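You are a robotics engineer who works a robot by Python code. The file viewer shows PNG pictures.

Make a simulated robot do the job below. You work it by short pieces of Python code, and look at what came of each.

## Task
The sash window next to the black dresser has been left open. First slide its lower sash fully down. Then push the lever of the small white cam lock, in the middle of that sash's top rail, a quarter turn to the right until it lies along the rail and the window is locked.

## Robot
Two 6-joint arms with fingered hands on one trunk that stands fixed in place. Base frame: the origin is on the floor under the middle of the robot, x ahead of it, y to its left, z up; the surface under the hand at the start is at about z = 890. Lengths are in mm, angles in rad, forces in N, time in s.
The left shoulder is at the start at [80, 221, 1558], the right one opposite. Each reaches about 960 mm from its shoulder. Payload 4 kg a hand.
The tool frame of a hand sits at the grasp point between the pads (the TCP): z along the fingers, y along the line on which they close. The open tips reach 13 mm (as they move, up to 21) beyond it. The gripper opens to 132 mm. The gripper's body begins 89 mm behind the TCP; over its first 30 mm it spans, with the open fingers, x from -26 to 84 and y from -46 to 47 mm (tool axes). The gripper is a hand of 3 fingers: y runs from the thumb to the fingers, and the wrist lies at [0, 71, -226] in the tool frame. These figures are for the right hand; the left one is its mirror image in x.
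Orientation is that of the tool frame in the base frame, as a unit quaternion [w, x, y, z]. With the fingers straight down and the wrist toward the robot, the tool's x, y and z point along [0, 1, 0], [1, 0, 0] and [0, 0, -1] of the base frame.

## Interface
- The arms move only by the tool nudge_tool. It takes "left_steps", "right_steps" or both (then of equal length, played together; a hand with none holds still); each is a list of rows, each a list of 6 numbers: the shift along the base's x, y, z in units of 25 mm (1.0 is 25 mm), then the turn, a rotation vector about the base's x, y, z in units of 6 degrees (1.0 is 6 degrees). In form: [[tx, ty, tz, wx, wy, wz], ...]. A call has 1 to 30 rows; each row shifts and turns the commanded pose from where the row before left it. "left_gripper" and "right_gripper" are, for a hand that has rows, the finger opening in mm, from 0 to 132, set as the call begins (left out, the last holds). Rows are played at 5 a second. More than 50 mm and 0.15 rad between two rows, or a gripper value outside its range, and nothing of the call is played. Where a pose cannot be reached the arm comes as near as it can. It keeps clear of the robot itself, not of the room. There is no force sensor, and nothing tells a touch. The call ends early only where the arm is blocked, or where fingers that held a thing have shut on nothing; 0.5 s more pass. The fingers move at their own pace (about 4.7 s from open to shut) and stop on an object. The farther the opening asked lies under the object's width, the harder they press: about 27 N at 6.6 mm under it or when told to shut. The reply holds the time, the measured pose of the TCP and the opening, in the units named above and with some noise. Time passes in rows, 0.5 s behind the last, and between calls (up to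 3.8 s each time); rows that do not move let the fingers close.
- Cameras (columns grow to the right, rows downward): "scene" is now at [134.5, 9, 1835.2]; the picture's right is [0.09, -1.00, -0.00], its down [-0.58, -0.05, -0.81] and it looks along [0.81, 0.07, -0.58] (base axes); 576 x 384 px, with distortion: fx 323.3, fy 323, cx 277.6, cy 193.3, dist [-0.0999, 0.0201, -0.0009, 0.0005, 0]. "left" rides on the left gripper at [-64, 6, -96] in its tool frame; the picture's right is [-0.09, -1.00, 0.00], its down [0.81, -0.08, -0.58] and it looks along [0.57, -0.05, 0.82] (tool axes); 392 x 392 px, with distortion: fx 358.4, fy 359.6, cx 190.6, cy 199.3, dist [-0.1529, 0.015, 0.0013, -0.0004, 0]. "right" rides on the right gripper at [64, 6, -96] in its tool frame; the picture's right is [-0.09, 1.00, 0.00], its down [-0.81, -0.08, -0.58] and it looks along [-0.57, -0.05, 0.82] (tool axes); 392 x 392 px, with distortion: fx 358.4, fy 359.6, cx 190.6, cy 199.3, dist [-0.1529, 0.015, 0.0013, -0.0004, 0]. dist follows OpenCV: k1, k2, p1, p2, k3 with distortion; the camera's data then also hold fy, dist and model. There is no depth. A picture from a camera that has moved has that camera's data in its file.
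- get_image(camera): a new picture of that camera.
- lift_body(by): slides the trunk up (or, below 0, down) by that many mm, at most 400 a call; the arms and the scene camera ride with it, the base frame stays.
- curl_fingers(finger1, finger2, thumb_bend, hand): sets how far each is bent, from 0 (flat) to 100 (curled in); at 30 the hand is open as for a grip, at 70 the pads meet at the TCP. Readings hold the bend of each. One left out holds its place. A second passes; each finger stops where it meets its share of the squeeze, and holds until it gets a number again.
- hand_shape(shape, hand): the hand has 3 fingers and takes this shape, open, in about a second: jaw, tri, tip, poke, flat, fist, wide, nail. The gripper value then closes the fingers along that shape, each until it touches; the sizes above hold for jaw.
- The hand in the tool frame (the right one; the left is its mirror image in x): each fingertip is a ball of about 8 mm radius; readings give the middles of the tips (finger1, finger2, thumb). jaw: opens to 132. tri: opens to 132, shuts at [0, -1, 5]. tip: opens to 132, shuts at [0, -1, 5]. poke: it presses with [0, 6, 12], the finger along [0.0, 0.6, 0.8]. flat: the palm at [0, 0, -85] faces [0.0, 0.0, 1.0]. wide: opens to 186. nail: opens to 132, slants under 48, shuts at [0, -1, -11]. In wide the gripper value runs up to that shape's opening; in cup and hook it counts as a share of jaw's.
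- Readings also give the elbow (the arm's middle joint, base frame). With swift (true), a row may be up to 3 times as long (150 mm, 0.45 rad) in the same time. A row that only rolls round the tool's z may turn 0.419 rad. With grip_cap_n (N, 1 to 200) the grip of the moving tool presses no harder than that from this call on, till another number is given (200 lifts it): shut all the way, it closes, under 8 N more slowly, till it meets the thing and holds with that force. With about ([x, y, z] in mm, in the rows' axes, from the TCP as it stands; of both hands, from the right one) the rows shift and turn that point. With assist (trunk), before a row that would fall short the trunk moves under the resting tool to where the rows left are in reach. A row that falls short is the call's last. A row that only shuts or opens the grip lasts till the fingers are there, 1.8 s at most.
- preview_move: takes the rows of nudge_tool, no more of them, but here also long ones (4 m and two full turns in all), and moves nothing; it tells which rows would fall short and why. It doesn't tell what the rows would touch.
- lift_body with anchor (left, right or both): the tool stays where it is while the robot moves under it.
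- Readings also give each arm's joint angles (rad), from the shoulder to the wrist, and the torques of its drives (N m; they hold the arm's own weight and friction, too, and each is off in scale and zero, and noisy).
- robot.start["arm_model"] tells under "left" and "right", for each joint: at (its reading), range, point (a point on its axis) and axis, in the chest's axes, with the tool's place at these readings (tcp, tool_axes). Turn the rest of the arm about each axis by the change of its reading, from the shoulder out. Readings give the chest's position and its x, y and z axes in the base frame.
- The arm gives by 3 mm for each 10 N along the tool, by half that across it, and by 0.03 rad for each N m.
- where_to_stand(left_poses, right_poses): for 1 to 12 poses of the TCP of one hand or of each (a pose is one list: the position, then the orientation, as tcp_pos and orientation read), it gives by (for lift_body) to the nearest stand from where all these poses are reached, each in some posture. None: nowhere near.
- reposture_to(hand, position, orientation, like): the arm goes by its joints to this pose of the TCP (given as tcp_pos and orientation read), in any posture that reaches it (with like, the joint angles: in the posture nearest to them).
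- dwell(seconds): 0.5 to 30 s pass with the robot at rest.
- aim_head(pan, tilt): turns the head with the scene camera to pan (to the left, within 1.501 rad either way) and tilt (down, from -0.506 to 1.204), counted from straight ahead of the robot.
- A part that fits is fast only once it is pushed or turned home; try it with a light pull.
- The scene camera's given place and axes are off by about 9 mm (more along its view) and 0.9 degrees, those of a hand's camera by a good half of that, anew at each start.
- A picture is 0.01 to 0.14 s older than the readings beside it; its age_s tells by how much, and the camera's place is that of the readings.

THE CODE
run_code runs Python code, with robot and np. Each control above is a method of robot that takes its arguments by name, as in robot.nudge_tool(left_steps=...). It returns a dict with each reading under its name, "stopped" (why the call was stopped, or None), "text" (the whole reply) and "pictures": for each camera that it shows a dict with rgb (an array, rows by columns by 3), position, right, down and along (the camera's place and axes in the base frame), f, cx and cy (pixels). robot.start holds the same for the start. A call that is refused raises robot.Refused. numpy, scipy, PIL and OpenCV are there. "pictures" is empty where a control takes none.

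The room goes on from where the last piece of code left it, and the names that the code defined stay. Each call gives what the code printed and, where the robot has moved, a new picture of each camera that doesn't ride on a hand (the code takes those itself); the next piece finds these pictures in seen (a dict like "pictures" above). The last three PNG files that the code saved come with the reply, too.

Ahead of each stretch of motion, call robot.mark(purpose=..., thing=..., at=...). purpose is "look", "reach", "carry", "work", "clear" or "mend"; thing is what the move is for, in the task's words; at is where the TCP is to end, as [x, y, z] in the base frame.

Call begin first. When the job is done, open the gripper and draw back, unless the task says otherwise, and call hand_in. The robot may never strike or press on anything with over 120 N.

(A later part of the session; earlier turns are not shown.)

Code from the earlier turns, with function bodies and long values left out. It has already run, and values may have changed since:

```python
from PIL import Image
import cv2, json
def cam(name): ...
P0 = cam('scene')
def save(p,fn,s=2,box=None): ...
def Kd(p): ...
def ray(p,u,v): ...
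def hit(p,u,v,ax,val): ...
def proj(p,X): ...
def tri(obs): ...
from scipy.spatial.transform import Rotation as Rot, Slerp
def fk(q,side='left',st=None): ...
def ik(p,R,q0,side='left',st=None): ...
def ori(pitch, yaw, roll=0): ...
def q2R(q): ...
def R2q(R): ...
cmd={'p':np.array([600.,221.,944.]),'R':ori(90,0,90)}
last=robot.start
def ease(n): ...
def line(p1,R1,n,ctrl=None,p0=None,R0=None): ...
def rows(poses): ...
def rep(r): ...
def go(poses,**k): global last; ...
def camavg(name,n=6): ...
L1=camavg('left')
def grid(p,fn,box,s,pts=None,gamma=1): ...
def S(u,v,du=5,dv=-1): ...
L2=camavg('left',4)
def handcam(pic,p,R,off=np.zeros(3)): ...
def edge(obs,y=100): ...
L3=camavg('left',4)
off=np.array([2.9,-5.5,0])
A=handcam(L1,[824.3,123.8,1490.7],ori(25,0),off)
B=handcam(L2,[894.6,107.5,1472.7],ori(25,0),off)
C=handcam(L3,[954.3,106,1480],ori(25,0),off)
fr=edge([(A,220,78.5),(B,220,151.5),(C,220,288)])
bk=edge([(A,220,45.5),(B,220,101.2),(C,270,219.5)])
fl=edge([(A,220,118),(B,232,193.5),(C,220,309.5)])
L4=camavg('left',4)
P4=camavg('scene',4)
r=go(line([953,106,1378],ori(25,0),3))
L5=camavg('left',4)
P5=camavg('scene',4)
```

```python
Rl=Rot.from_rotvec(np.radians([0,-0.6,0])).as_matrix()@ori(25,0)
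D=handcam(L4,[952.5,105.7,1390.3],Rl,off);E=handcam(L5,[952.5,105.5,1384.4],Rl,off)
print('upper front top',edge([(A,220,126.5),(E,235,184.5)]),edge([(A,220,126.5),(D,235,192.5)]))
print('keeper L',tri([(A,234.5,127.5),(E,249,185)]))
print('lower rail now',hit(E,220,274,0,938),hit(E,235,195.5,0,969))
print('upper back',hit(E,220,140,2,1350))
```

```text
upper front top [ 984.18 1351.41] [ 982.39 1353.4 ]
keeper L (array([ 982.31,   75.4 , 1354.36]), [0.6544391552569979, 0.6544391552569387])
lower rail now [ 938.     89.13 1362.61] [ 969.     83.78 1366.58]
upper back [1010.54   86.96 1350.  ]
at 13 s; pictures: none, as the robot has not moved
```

```python
robot.mark(purpose='work',thing='lower sash',at=[953,106,1372])
r=go(line([953,106,1360],ori(25,0),4)); st6=r
L6=camavg('left',4);P6=camavg('scene',4)
grid(L6,'a.png',(0,0,392,392),3,gamma=1.5)
grid(P6,'b.png',(130,260,370,350),6)
print(fk(r['left_joint angles'])[0])
```

```text
t 14.7 stopped None tcp [952.7, 106.3, 1366.2] cmd [ 953.  106. 1360.] rot err deg [ 0.22 -0.5  -0.13]
  q [-0.068, 0.965, 0.0, 0.96, 0.819, -0.949, 1.04] tau [-0.78, 14.39, 0.61, 4.01, 0.1, -0.93, 0.84] tips [[-11.4, 5.3, 5.3], [12.8, 4.9, 5.2], [-0.3, -4.1, 2.7]] chest [4.8, 1.4, 1562.2]
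left pos [ 891.   111.2 1462.6] sd [0. 0. 0.] ['stopped', 'text', 'taken', 'pictures']
scene pos [ 133.6    8.6 1835.2] sd [0. 0. 0.] ['stopped', 'text', 'taken', 'pictures']
[ 948.05  104.93 1364.46]
at 15 s; pictures: scene, a.png, b.png
```

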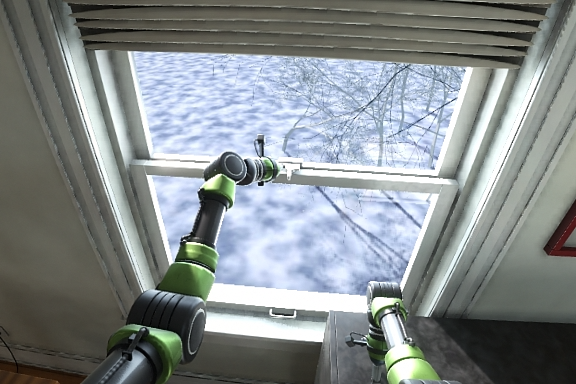

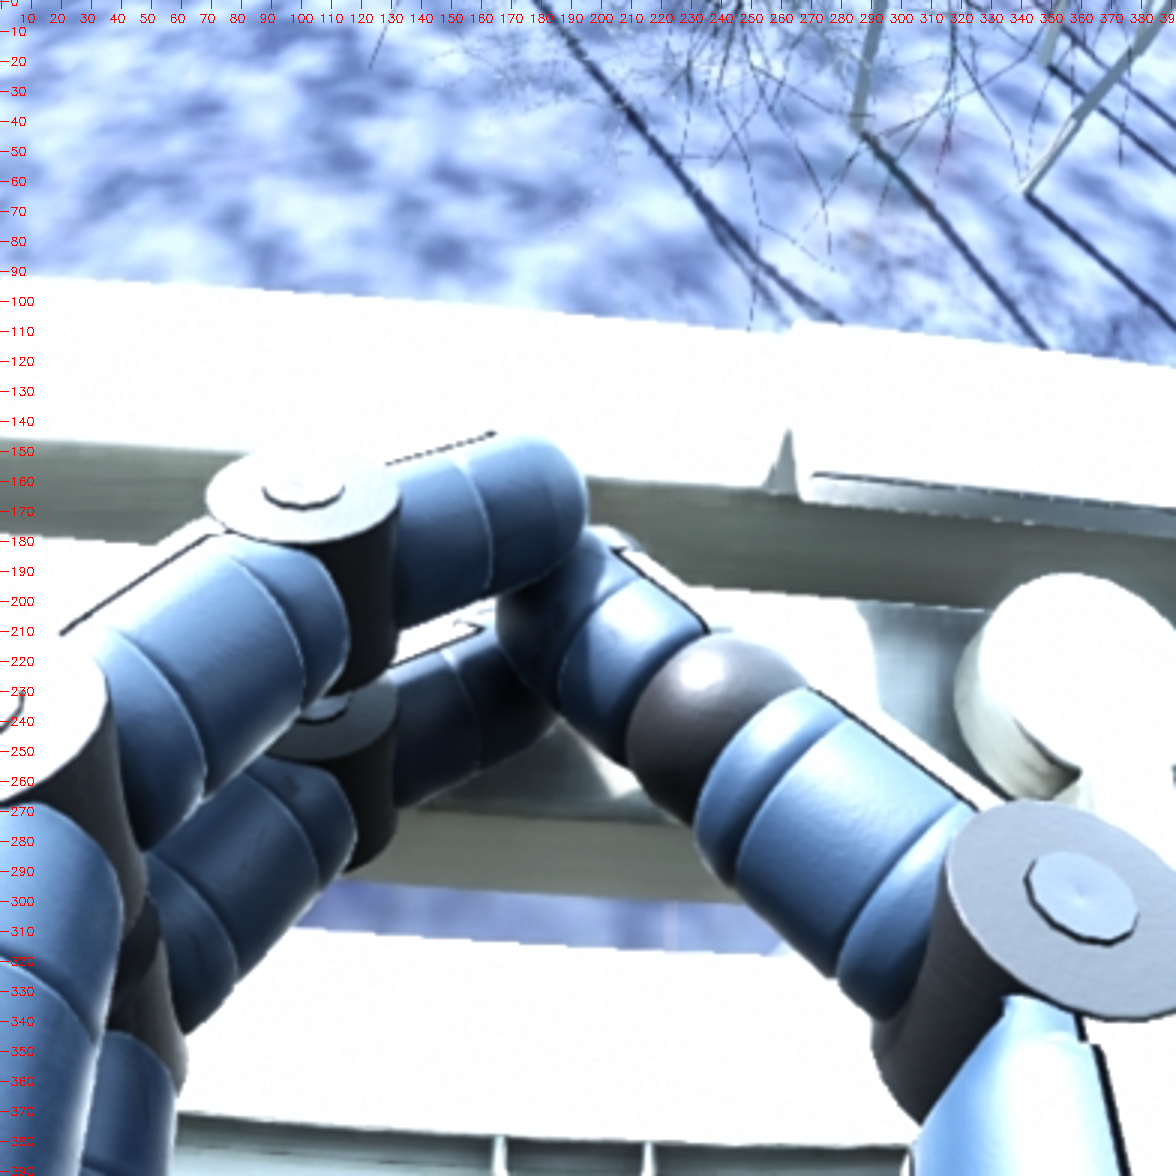

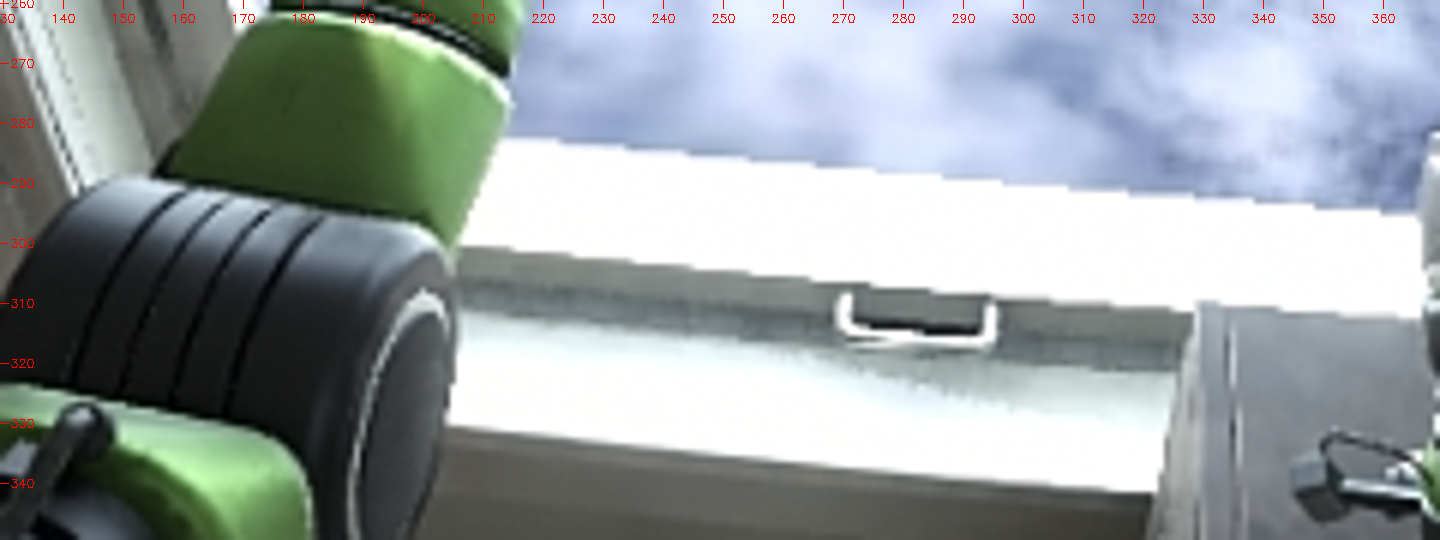

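```python
F=handcam(L6,[952.5,105.7,1366.2],Rl,off)
print('upper front top',edge([(A,220,126.5),(F,235,161.3)]),'keeper L',tri([(A,234.5,127.5),(F,260,163.5)]))
robot.mark(purpose='work',thing='lower sash',at=[953,106,1362])
r=go(line([953,106,1349],ori(25,0),3)); st7=r
L7=camavg('left',4);P7=camavg('scene',4)
grid(L7,'a.png',(0,0,392,392),3,gamma=1.5)
grid(P7,'b.png',(130,260,370,350),6)
print(fk(r['left_joint angles'])[0])
```

```text
upper front top [ 979.11 1357.07] keeper L (array([ 973.5 ,   77.89, 1364.14]), [0.31102777083391514, 0.31102777083384897])
t 15.5 stopped None tcp [951.9, 106.7, 1364.2] cmd [ 953.  106. 1349.] rot err deg [ 0.32 -1.24 -0.07]
  q [-0.066, 0.96, 0.0, 0.948, 0.833, -0.93, 1.018] tau [-0.77, 6.96, 1.64, -0.69, -0.17, -2.38, 1.79] tips [[-11.4, 5.3, 5.3], [11.8, 3.9, 3.2], [-0.3, -4.1, 2.7]] chest [2.8, -0.5, 1562.7]
left pos [ 890.5  109.5 1460. ] sd [0. 0. 0.] ['stopped', 'text', 'taken', 'pictures']
scene pos [ 131.6    8.5 1835.6] sd [0. 0. 0.] ['stopped', 'text', 'taken', 'pictures']
[ 949.65  106.73 1359.1 ]
at 15 s; pictures: scene, a.png, b.png
```

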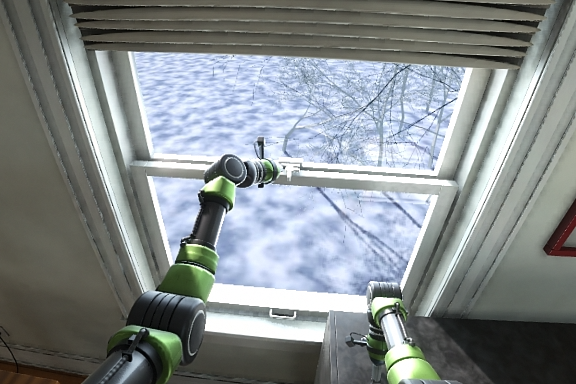

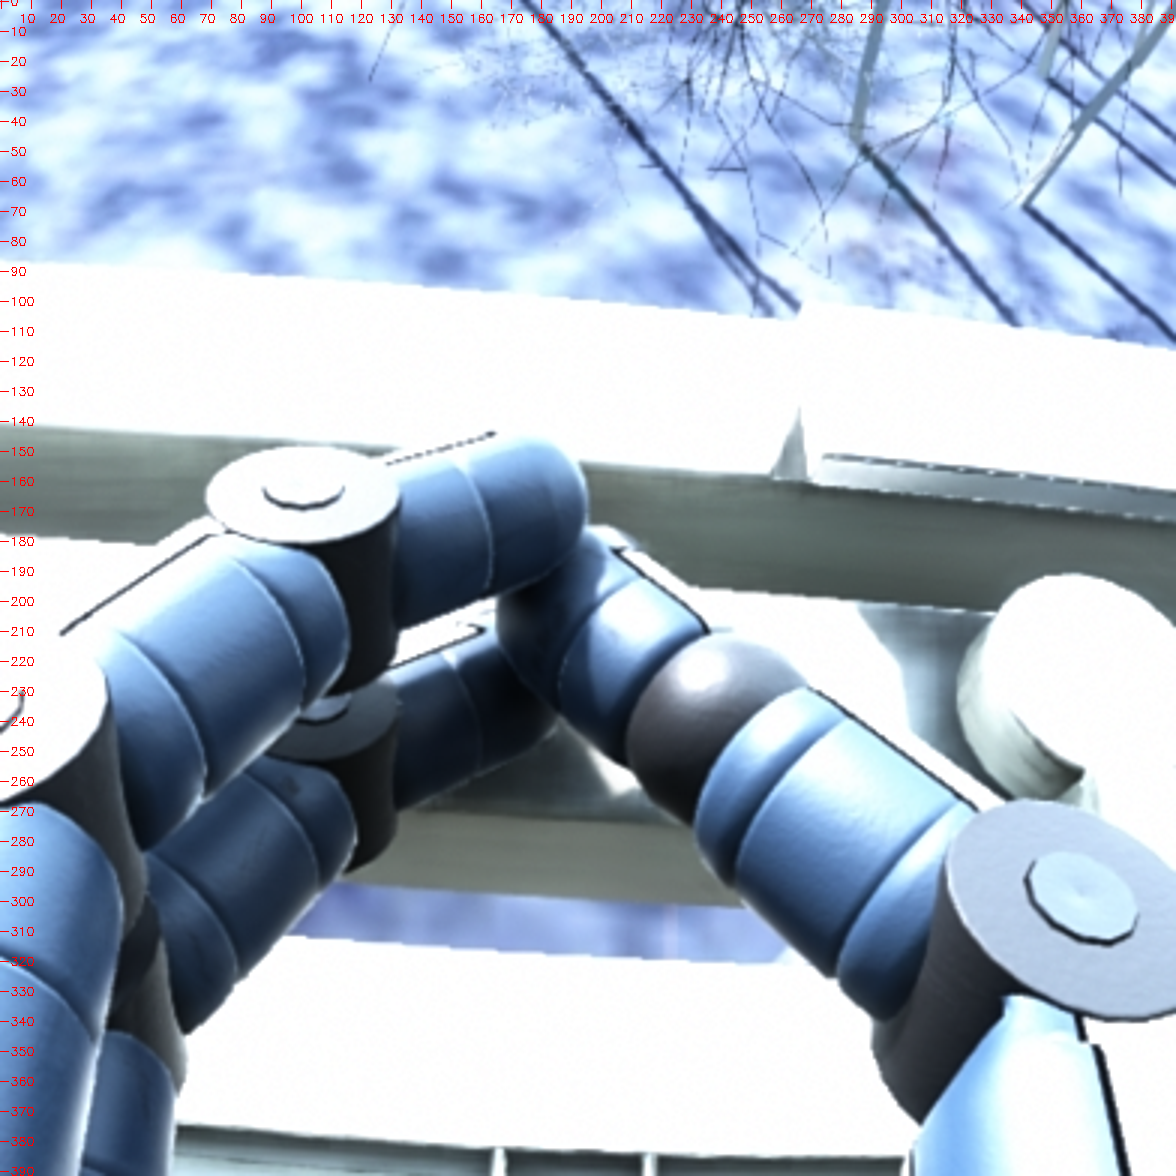

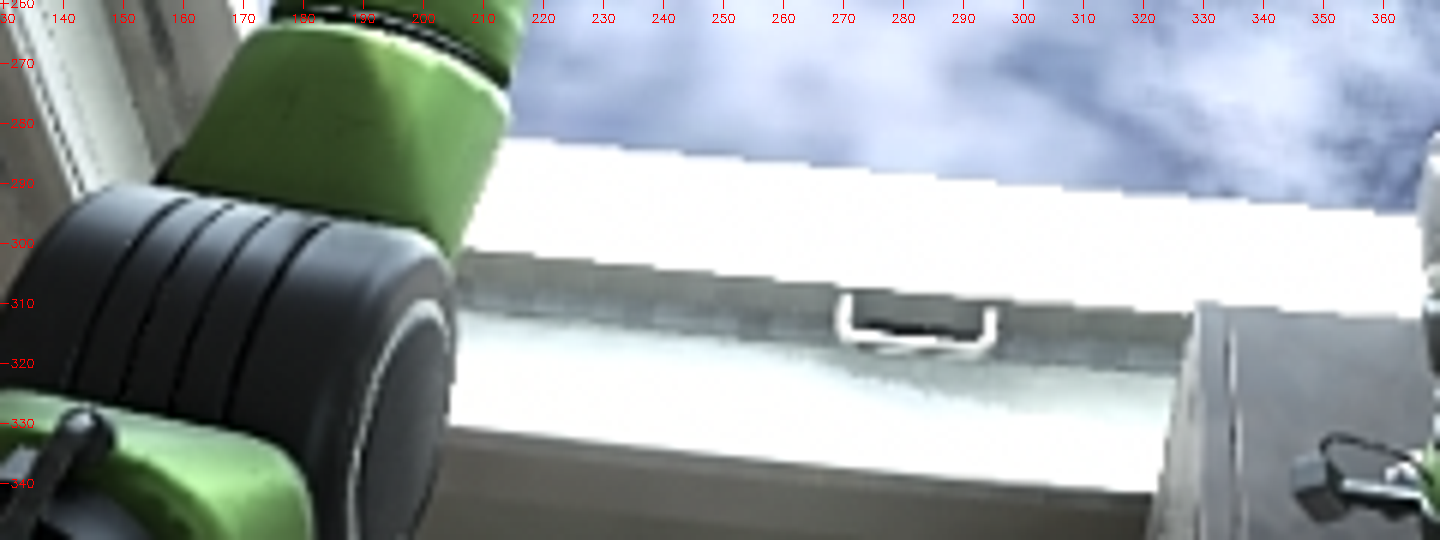

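```python
print('upper front top from D,E,F',edge([(D,235,192.5),(E,235,184.5),(F,235,161.3)]))
r=go(line([953,106,1339],ori(25,0),3)); st8=r
L8=camavg('left',4);P8=camavg('scene',4)
grid(L8,'a.png',(0,0,392,392),3,gamma=1.5)
def edges(p,u,v0,v1):
    g=p['rgb'][v0:v1,u-4:u+5].astype(float).mean((1,2)); th=215; o=[]
    for i in range(len(g)-1):
        if (g[i]-th)*(g[i+1]-th)<0: o.append(round(v0+i+(th-g[i])/(g[i+1]-g[i]),2))
    return o
for L in (L5,L6,L7,L8): print(edges(L,240,140,202),edges(L,20,130,190))
print(fk(r['left_joint angles'])[0])
```

```text
upper front top from D,E,F [ 985.94 1348.19]
t 16.2 stopped None tcp [952.0, 107.2, 1363.9] cmd [ 953.  106. 1339.] rot err deg [ 0.32 -2.16 -0.07]
  q [-0.066, 0.958, 0.0, 0.937, 0.846, -0.913, 0.991] tau [-1.24, -2.86, 1.1, -7.76, -0.68, -4.55, 3.03] tips [[-11.4, 5.3, 5.3], [11.8, 3.9, 3.2], [-0.3, -4.1, 2.7]] chest [2.2, -1.2, 1562.9]
left pos [ 888.6  111.4 1457.3] sd [0. 0. 0.] ['stopped', 'text', 'taken', 'pictures']
scene pos [ 128.7    8.1 1835.9] sd [0. 0. 0.] ['stopped', 'text', 'taken', 'pictures']
[np.float64(184.82), np.float64(195.91)] [np.float64(170.4), np.float64(178.72)]
[np.float64(161.5), np.float64(196.06)] [np.float64(146.89), np.float64(178.85)]
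[np.float64(157.43), np.float64(196.28)] [np.float64(142.39), np.float64(178.91)]
[np.float64(158.38), np.float64(197.23)] [np.float64(143.3), np.float64(180.01)]
[ 951.52  106.83 1356.9 ]
at 16 s; pictures: scene, a.png
```

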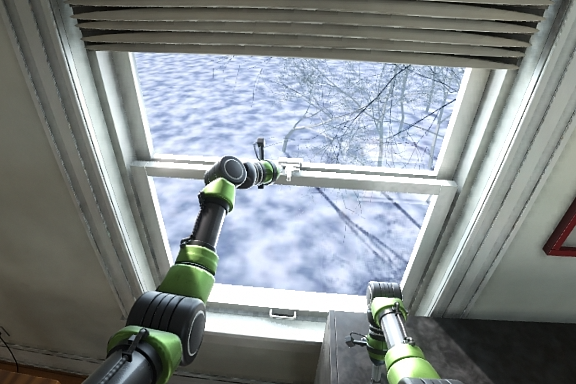

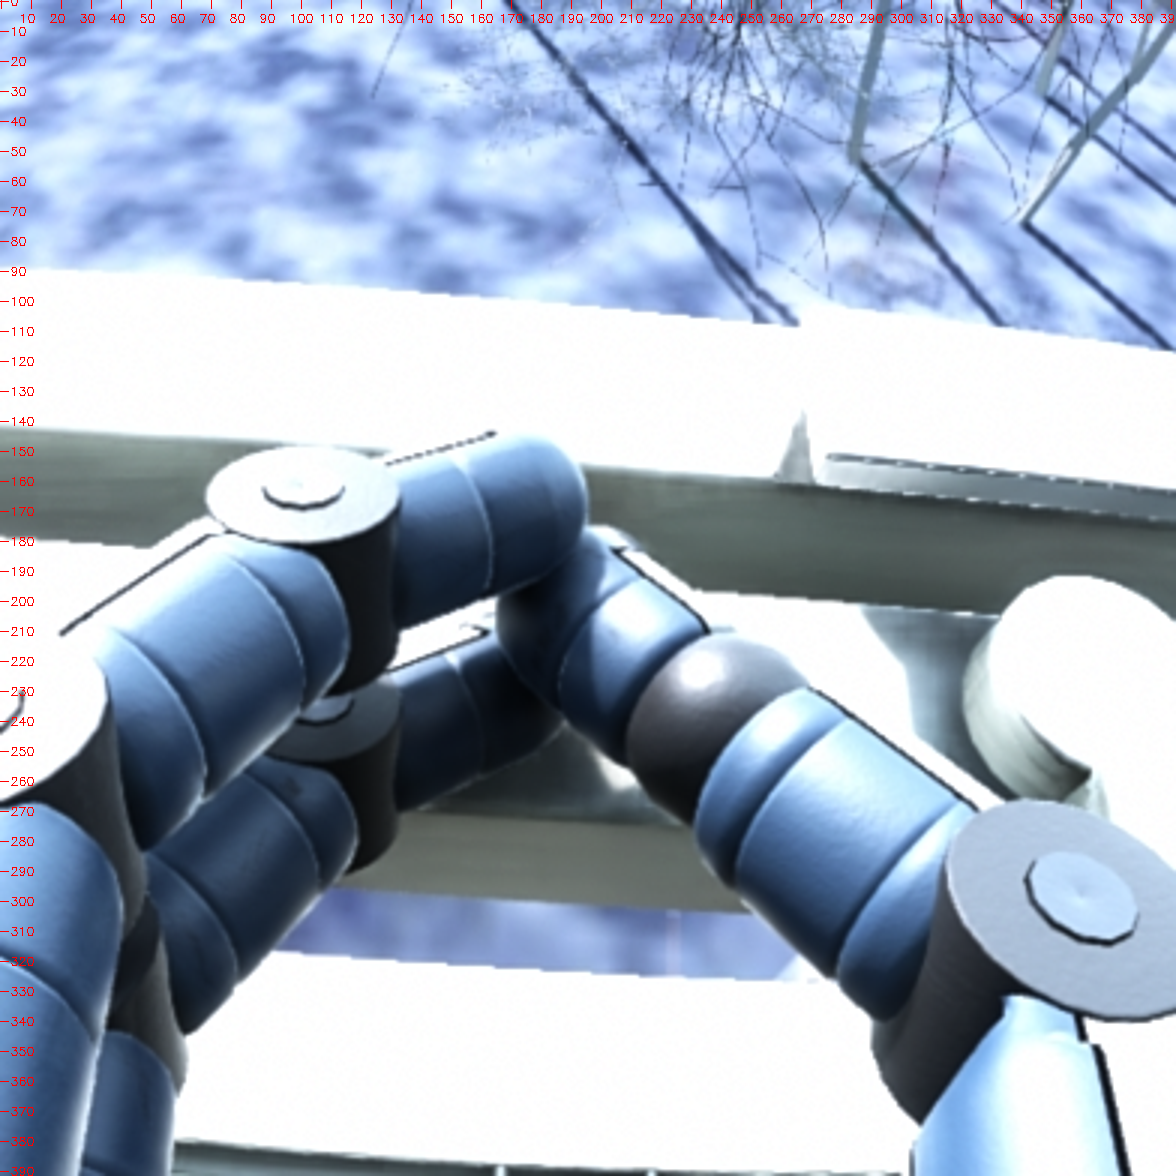

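```python
print('end ctr',tri([(A,338.5,125),(B,353.5,226)]))
print('end TR',tri([(A,350,117.5),(B,370,218)]),'end BL',tri([(A,327.5,132),(B,337.5,233)]))
print('root L',tri([(A,318.5,69.7),(B,326.3,137.8)]))
Fo=handcam(L6,[952.5,105.7,1366.2+101.8],Rl,off)
print('root L 3',tri([(A,318.5,69.7),(B,326.3,137.8),(Fo,359.5,256)]))
def model(H,zt,th=0,L=56,w=5.5,R=14):
    d=np.array([-np.cos(th),-np.sin(th),0]);t=np.array([np.sin(th),-np.cos(th),0]);c=np.array([H[0],H[1],zt]);P=[]
    for a in np.linspace(0,2*np.pi,24): P+= [c+[R*np.cos(a),R*np.sin(a),14]]
    for s in np.linspace(14,L,8):
        for sg in (-1,1):
            for h in (5,14): P.append(c+d*s+t*w*sg+[0,0,h])
    return np.array(P)
H=np.array([953.5,40.5])
grid(A,'a.png',(260,30,392,150),7,model(H,1446.5),gamma=2.5)
grid(B,'b.png',(260,80,392,250),6,model(H,1446.5),gamma=2.5)
grid(Fo,'c.png',(260,150,392,290),6,model(H,1446.5),gamma=2.5)
```

```text
end ctr (array([ 899.97,   39.56, 1456.95]), [0.6027248444035119, 0.6027248444034168])
end TR (array([ 900.76,   35.41, 1462.89]), [0.5658967483570359, 0.5658967483569138]) end BL (array([ 899.52,   43.56, 1450.83]), [0.5531092926944148, 0.5531092926944208])
root L (array([ 942.28,   44.57, 1458.42]), [0.416116796592417, 0.41611679659245343])
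root L 3 (array([ 942.1 ,   43.76, 1459.2 ]), [1.5114058219321784, 0.6806522000578304, 2.1905612940500228])
at 16 s; pictures: a.png, b.png, c.png
```

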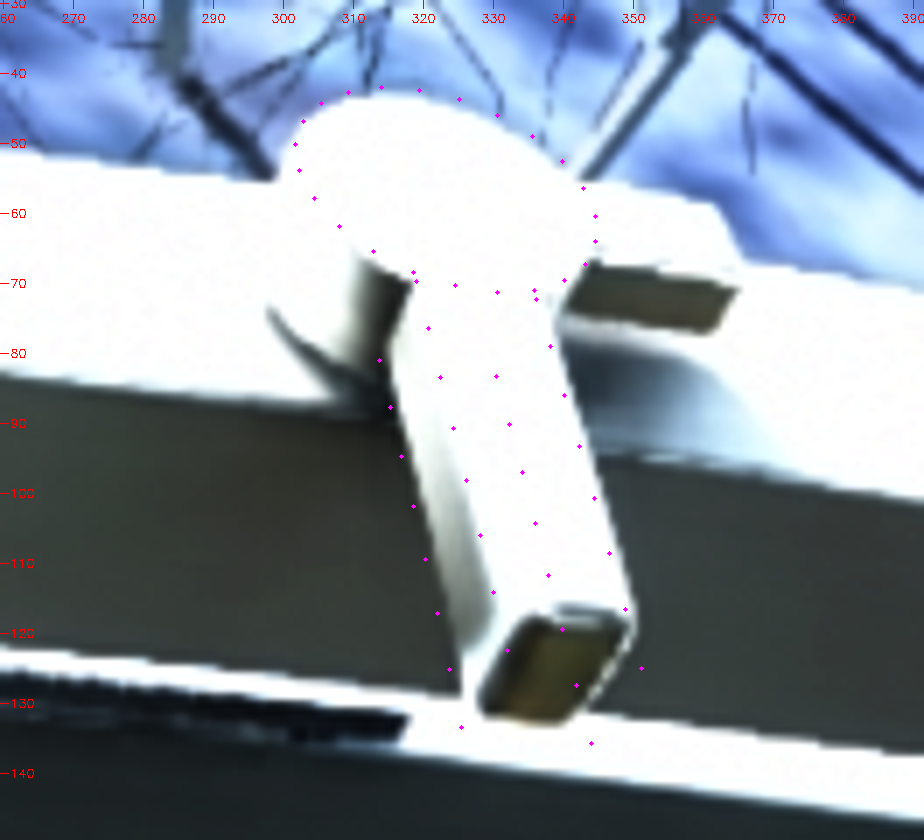

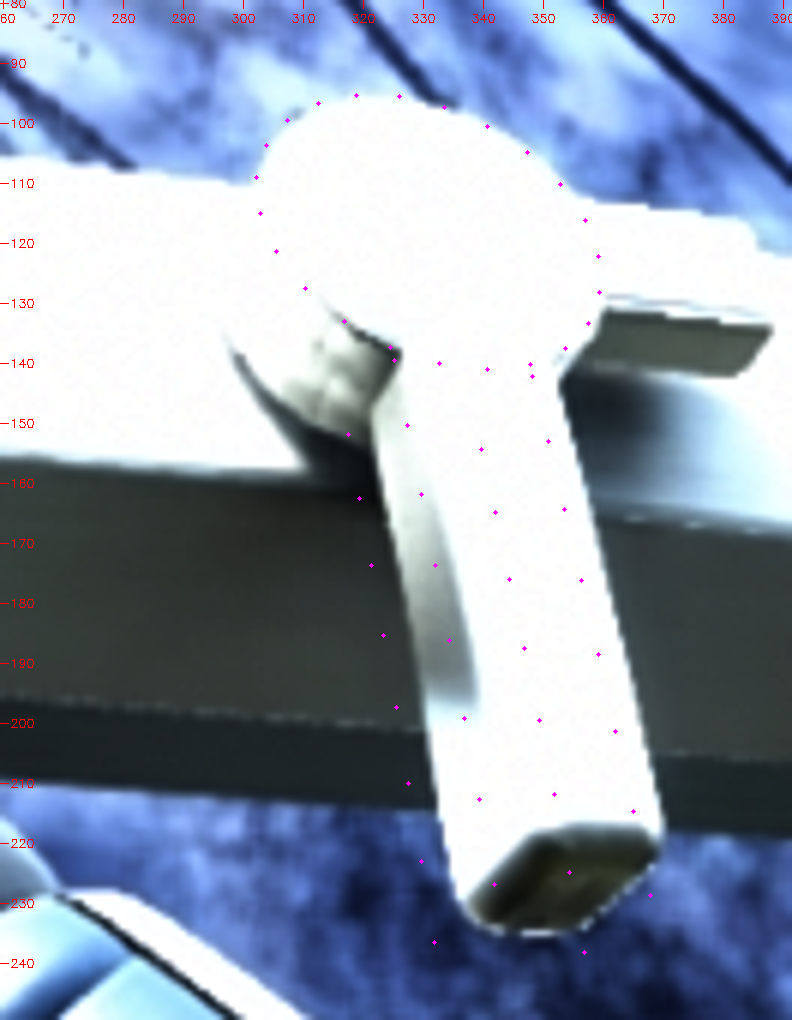

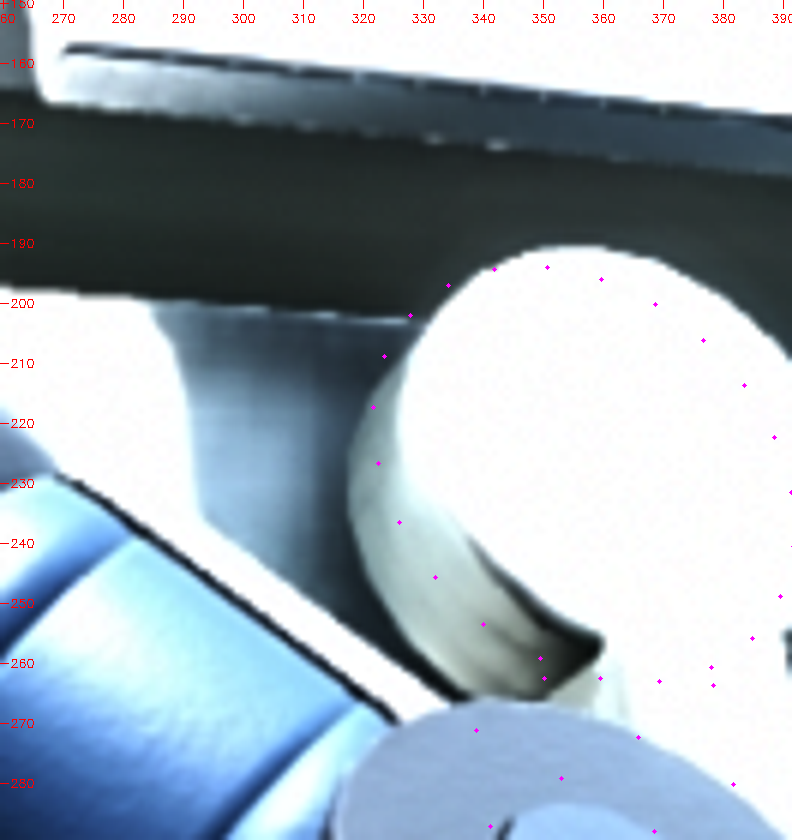

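```python
H=np.array([954,39.5]); R25=ori(25,0); tipo=R25@np.array([12.3,4.5,4.5]); print(tipo)
path=[(np.array(p,float),R25) for p in [(953,106,1347),(953,106,1359),(952,105.5,1369),(944,102,1374),(931,94,1374),(919,83,1371),(912,71,1368),(911,61,1367)]]
robot.mark(purpose='reach',thing='lever of the cam lock',at=[911,61,1367])
r=go(path); st9=r
L9=camavg('left',4)
G=handcam(L9,cmd['p'],R25,off)
grid(G,'a.png',(0,0,392,392),3,model(H,1341.3,L=55),gamma=2)
print(fk(r['left_joint angles'])[0])
def arc(th,r=44):
    th=np.radians(th);d=np.array([-np.cos(th),-np.sin(th)]);t=np.array([np.sin(th),-np.cos(th)])
    xy=H+r*d-13.5*t-tipo[:2]; return (np.array([xy[0],xy[1],1367.]),R25)
ap=[arc(t) for t in np.linspace(0,95,14)]
print(robot.preview_move(left_steps=rows(ap))['text'])
```

```text
[ -1.12   4.5  -13.05]
t 18.3 stopped None tcp [908.7, 59.7, 1367.1] cmd [ 911.   61. 1367.] rot err deg [ 0.22  0.16 -0.13]
  q [-0.143, 0.843, 0.0, 1.206, 0.691, -0.998, 1.215] tau [-0.3, 22.06, 1.6, 8.24, 0.25, 0.78, -0.15] tips [[-11.4, 5.3, 5.3], [12.1, 4.9, 5.6], [-0.3, -4.1, 2.7]] chest [6.3, -0.3, 1563.0]
left pos [ 848.9   64.1 1464.5] sd [0. 0. 0.] ['stopped', 'text', 'taken', 'pictures']
[ 904.88   61.18 1364.15]
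every row is in reach
left fingertips at the last pose, as now bent (base frame): [[954.0, -5.0, 1376.0], [944.0, -5.0, 1355.0], [947.0, -14.0, 1366.0]]
at 18 s; pictures: scene, a.png
```

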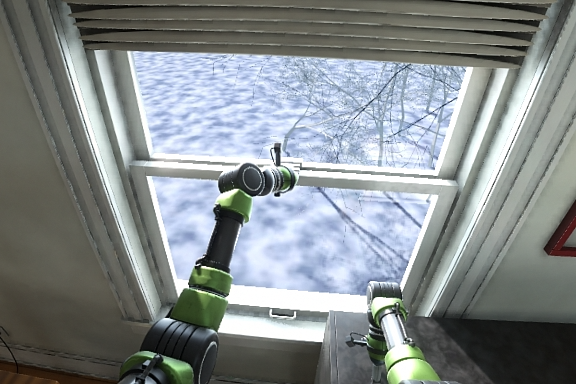

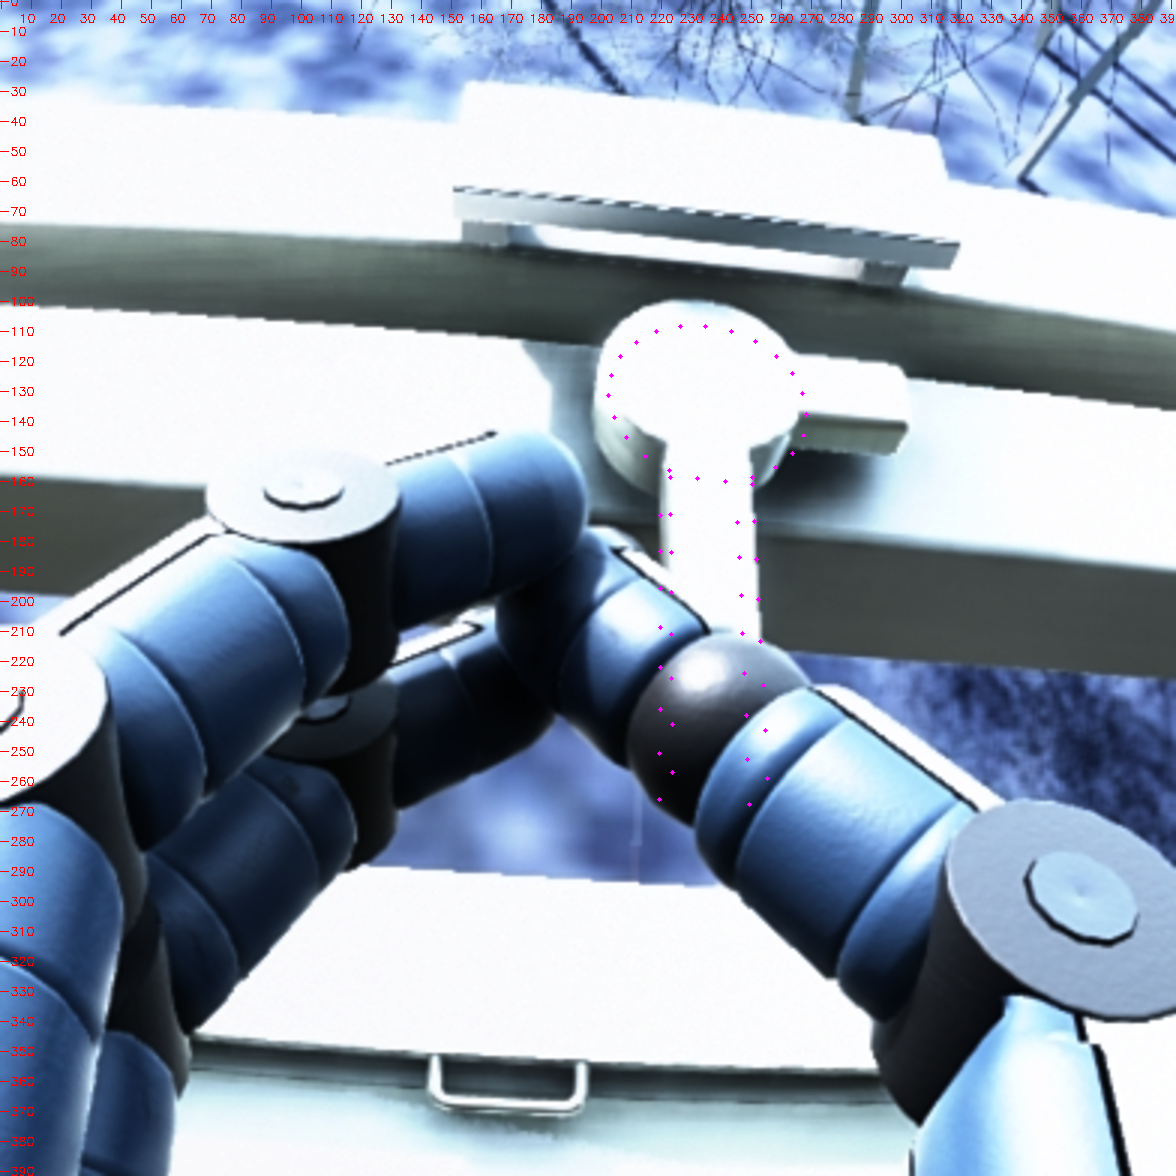

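```python
G=handcam(L9,[910,60.5,1366.8],R25,off)
print('rail',hit(G,30,157.5,0,938),hit(G,300,181.5,0,938),hit(G,100,106.5,0,969),'upper',edge([(G,120,79.5),(F,235,161.3)]))
H=np.array([954.5,39.5])
ap=[(np.array([911.3,55,1367.]),R25)]+[arc(t) for t in [0,9,18,27,36,45,53,60]]
robot.mark(purpose='work',thing='lever of the cam lock',at=[float(v) for v in arc(90)[0]])
r=go(ap); st10=r
L10=camavg('left',4)
grid(L10,'a.png',(0,0,392,392),3,gamma=2)
```

```text
rail [ 938.    123.46 1347.05] [ 938.      9.44 1345.3 ] [ 969.     99.43 1346.98] upper [ 984.44 1350.03]
t 21.4 stopped None tcp [921.2, 5.7, 1366.8] cmd [ 921.93    3.64 1367.  ] rot err deg [ 0.16  0.16 -0.04]
  q [-0.225, 0.911, 0.0, 1.077, 0.644, -0.904, 1.239] tau [0.06, 22.37, 1.18, 8.57, 0.38, 0.58, -0.14] tips [[-11.4, 5.3, 5.3], [12.1, 4.9, 5.6], [-0.3, -4.1, 2.7]] chest [6.5, -0.2, 1563.0]
left pos [ 861.6    9.4 1464. ] sd [0. 0. 0.] ['stopped', 'text', 'taken', 'pictures']
at 21 s; pictures: scene, a.png
```

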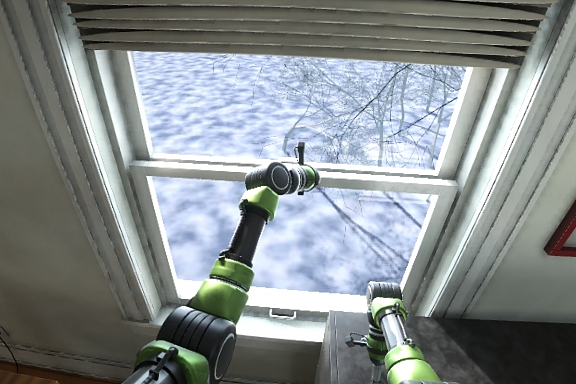

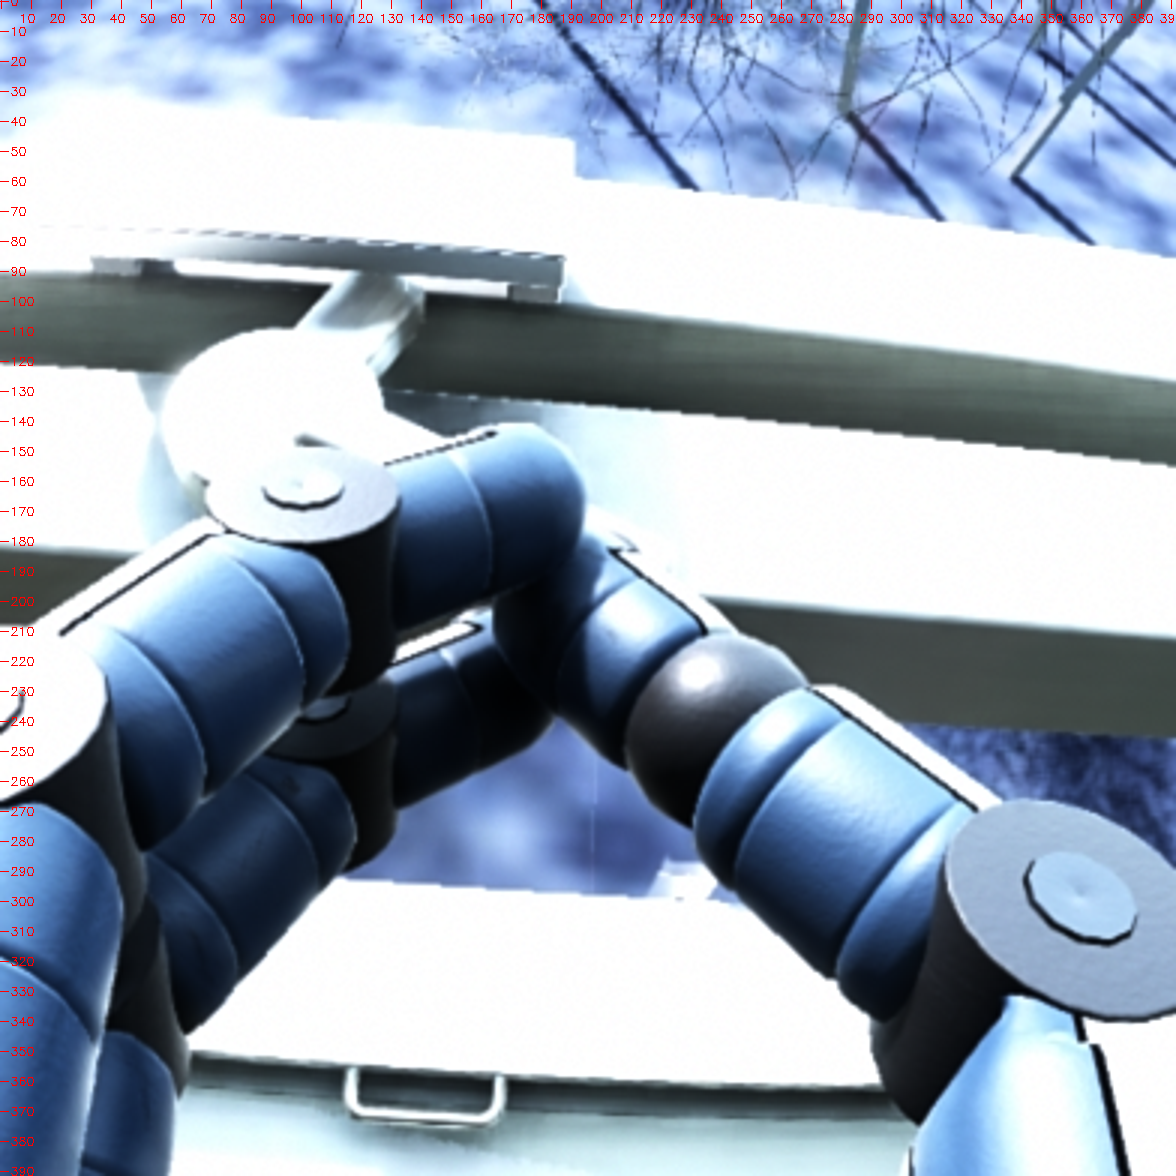

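```python
ap=[arc(t) for t in [66,74,82,88,92]]
r=go(ap); st11=r
L11=camavg('left',4)
J=handcam(L11,r['left_tcp_pos'],R25,off)
grid(J,'a.png',(0,0,392,392),3,gamma=2)
def topview(p,z,fn,x0=1020,y0=110,n=(130,160),s=6,gamma=2.5):
    xs=x0-np.arange(n[0]*s)/s; ys=y0-np.arange(n[1]*s)/s
    X,Y=np.meshgrid(xs,ys,indexing='ij'); uv=proj(p,np.c_[X.ravel(),Y.ravel(),np.full(X.size,z)]).reshape(X.shape+(2,)).astype(np.float32)
    a=(255*(p['rgb']/255.)**gamma).astype(np.uint8)
    Image.fromarray(cv2.remap(a,uv[...,0],uv[...,1],cv2.INTER_CUBIC)).save(fn)
topview(J,1357,'b.png')
```

```text
t 23.1 stopped None tcp [941.6, -10.7, 1368.1] cmd [ 943.66   -9.44 1367.  ] rot err deg [ 0.12  0.07 -0.19]
  q [-0.237, 0.998, 0.0, 0.901, 0.679, -0.829, 1.178] tau [0.09, 21.11, 0.57, 6.77, 0.08, 0.78, -0.23] tips [[-11.8, 2.5, 4.0], [12.1, 2.2, 3.9], [0.0, 1.4, 0.6]] chest [5.1, -1.4, 1562.5]
left pos [ 881.7   -5.1 1464.7] sd [0. 0. 0.] ['stopped', 'text', 'taken', 'pictures']
at 23 s; pictures: scene, a.png, b.png
```

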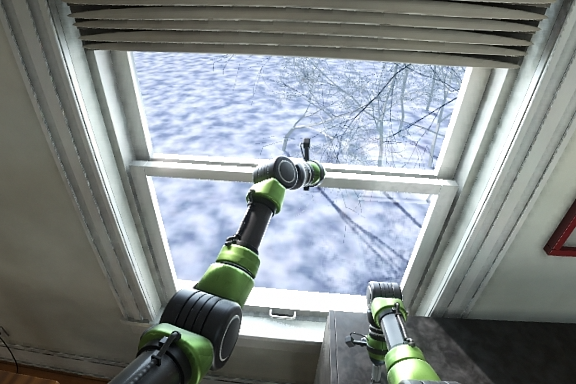

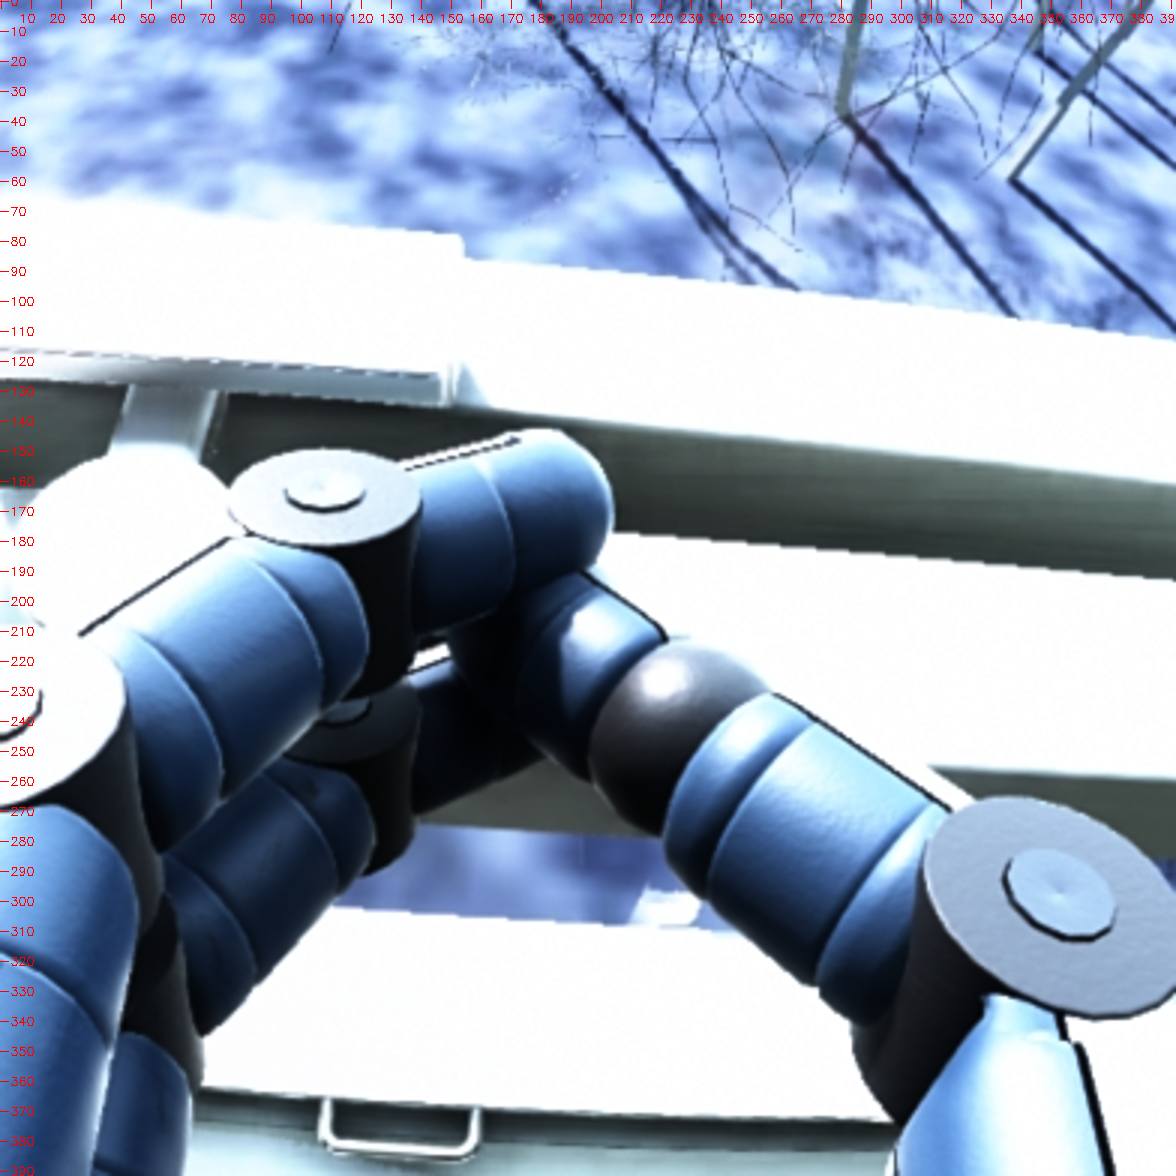

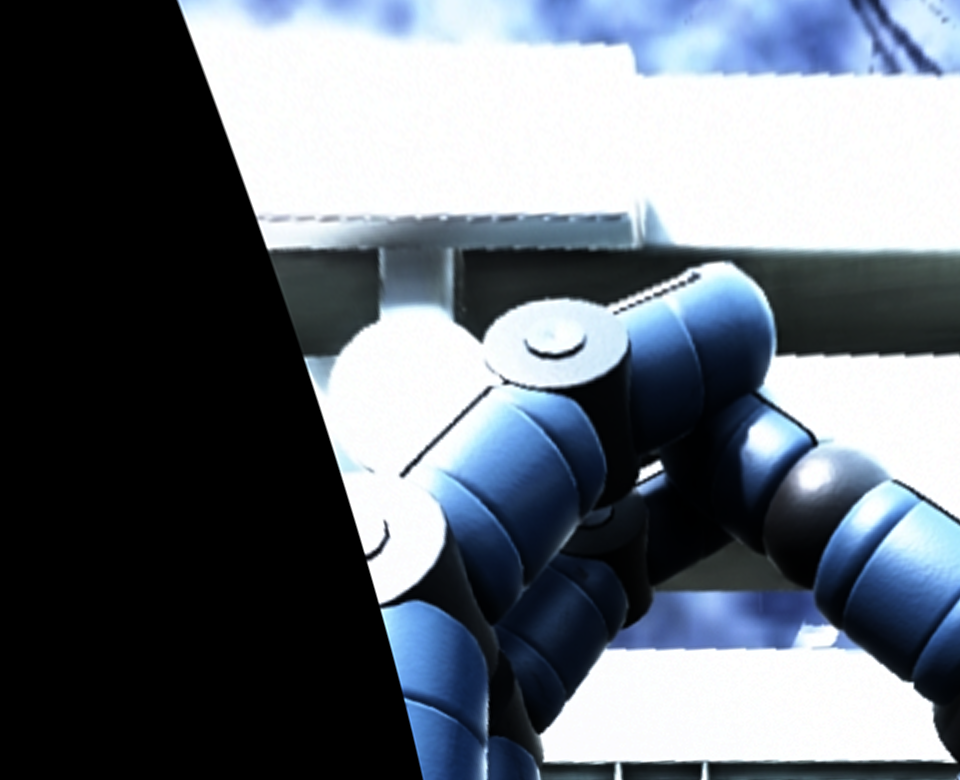

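```python
robot.mark(purpose='clear',thing='lever of the cam lock',at=[895,8,1370])
r=go(line([895,8,1370],R25,4,ctrl=[920,-8,1368])); st12=r
L12=camavg('left',4)
K=handcam(L12,r['left_tcp_pos'],R25,off)
grid(K,'a.png',(0,0,392,392),3,gamma=2)
topview(K,1357,'b.png')
P12=camavg('scene',4)
for P in (P6,P7,P8,P12): print(edges(P,400,150,200),edges(P,170,145,185),edges(P,240,275,335),P['position'])
```

```text
t 24.5 stopped None tcp [893.5, 9.9, 1370.8] cmd [ 895.    8. 1370.] rot err deg [ 0.28  0.07 -0.23]
  q [-0.227, 0.829, 0.0, 1.246, 0.604, -0.976, 1.304] tau [0.14, 19.48, 1.2, 7.91, 0.12, 0.67, -0.05] tips [[-12.1, 2.8, 3.8], [11.7, 4.3, 3.8], [0.3, -1.5, 0.7]] chest [6.5, -0.8, 1562.7]
left pos [ 834.4   15.9 1468.1] sd [0. 0. 0.] ['stopped', 'text', 'taken', 'pictures']
scene pos [ 135.1    8.1 1835.1] sd [0. 0. 0.] ['stopped', 'text', 'taken', 'pictures']
[np.float64(160.55), np.float64(162.69), np.float64(172.51), np.float64(175.24), np.float64(181.14), np.float64(193.27), np.float64(197.56)] [np.float64(149.93), np.float64(152.67), np.float64(158.97), np.float64(160.42), np.float64(166.6), np.float64(177.36)] [np.float64(284.69), np.float64(303.4), np.float64(315.99)] [ 133.6    8.6 1835.2]
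[np.float64(161.67), np.float64(163.1), np.float64(172.87), np.float64(176.56), np.float64(182.44), np.float64(193.65), np.float64(197.64)] [np.float64(150.3), np.float64(153.0), np.float64(158.82), np.float64(161.48), np.float64(167.68), np.float64(177.93)] [np.float64(284.77), np.float64(304.07), np.float64(315.94)] [ 131.6    8.5 1835.6]
[np.float64(161.72), np.float64(163.58), np.float64(173.23), np.float64(176.56), np.float64(182.55), np.float64(193.98), np.float64(198.18)] [np.float64(150.89), np.float64(153.04), np.float64(158.9), np.float64(161.54), np.float64(167.86), np.float64(178.04)] [np.float64(284.86), np.float64(304.14), np.float64(315.9)] [ 128.7    8.1 1835.9]
[np.float64(161.87), np.float64(162.21), np.float64(172.5), np.float64(176.3), np.float64(182.1), np.float64(192.94), np.float64(197.49), np.float64(198.58)] [np.float64(149.63), np.float64(152.64), np.float64(158.85), np.float64(161.41), np.float64(167.6), np.float64(177.81)] [np.float64(327.79)] [ 135.1    8.1 1835.1]
at 24 s; pictures: scene, a.png, b.png
```

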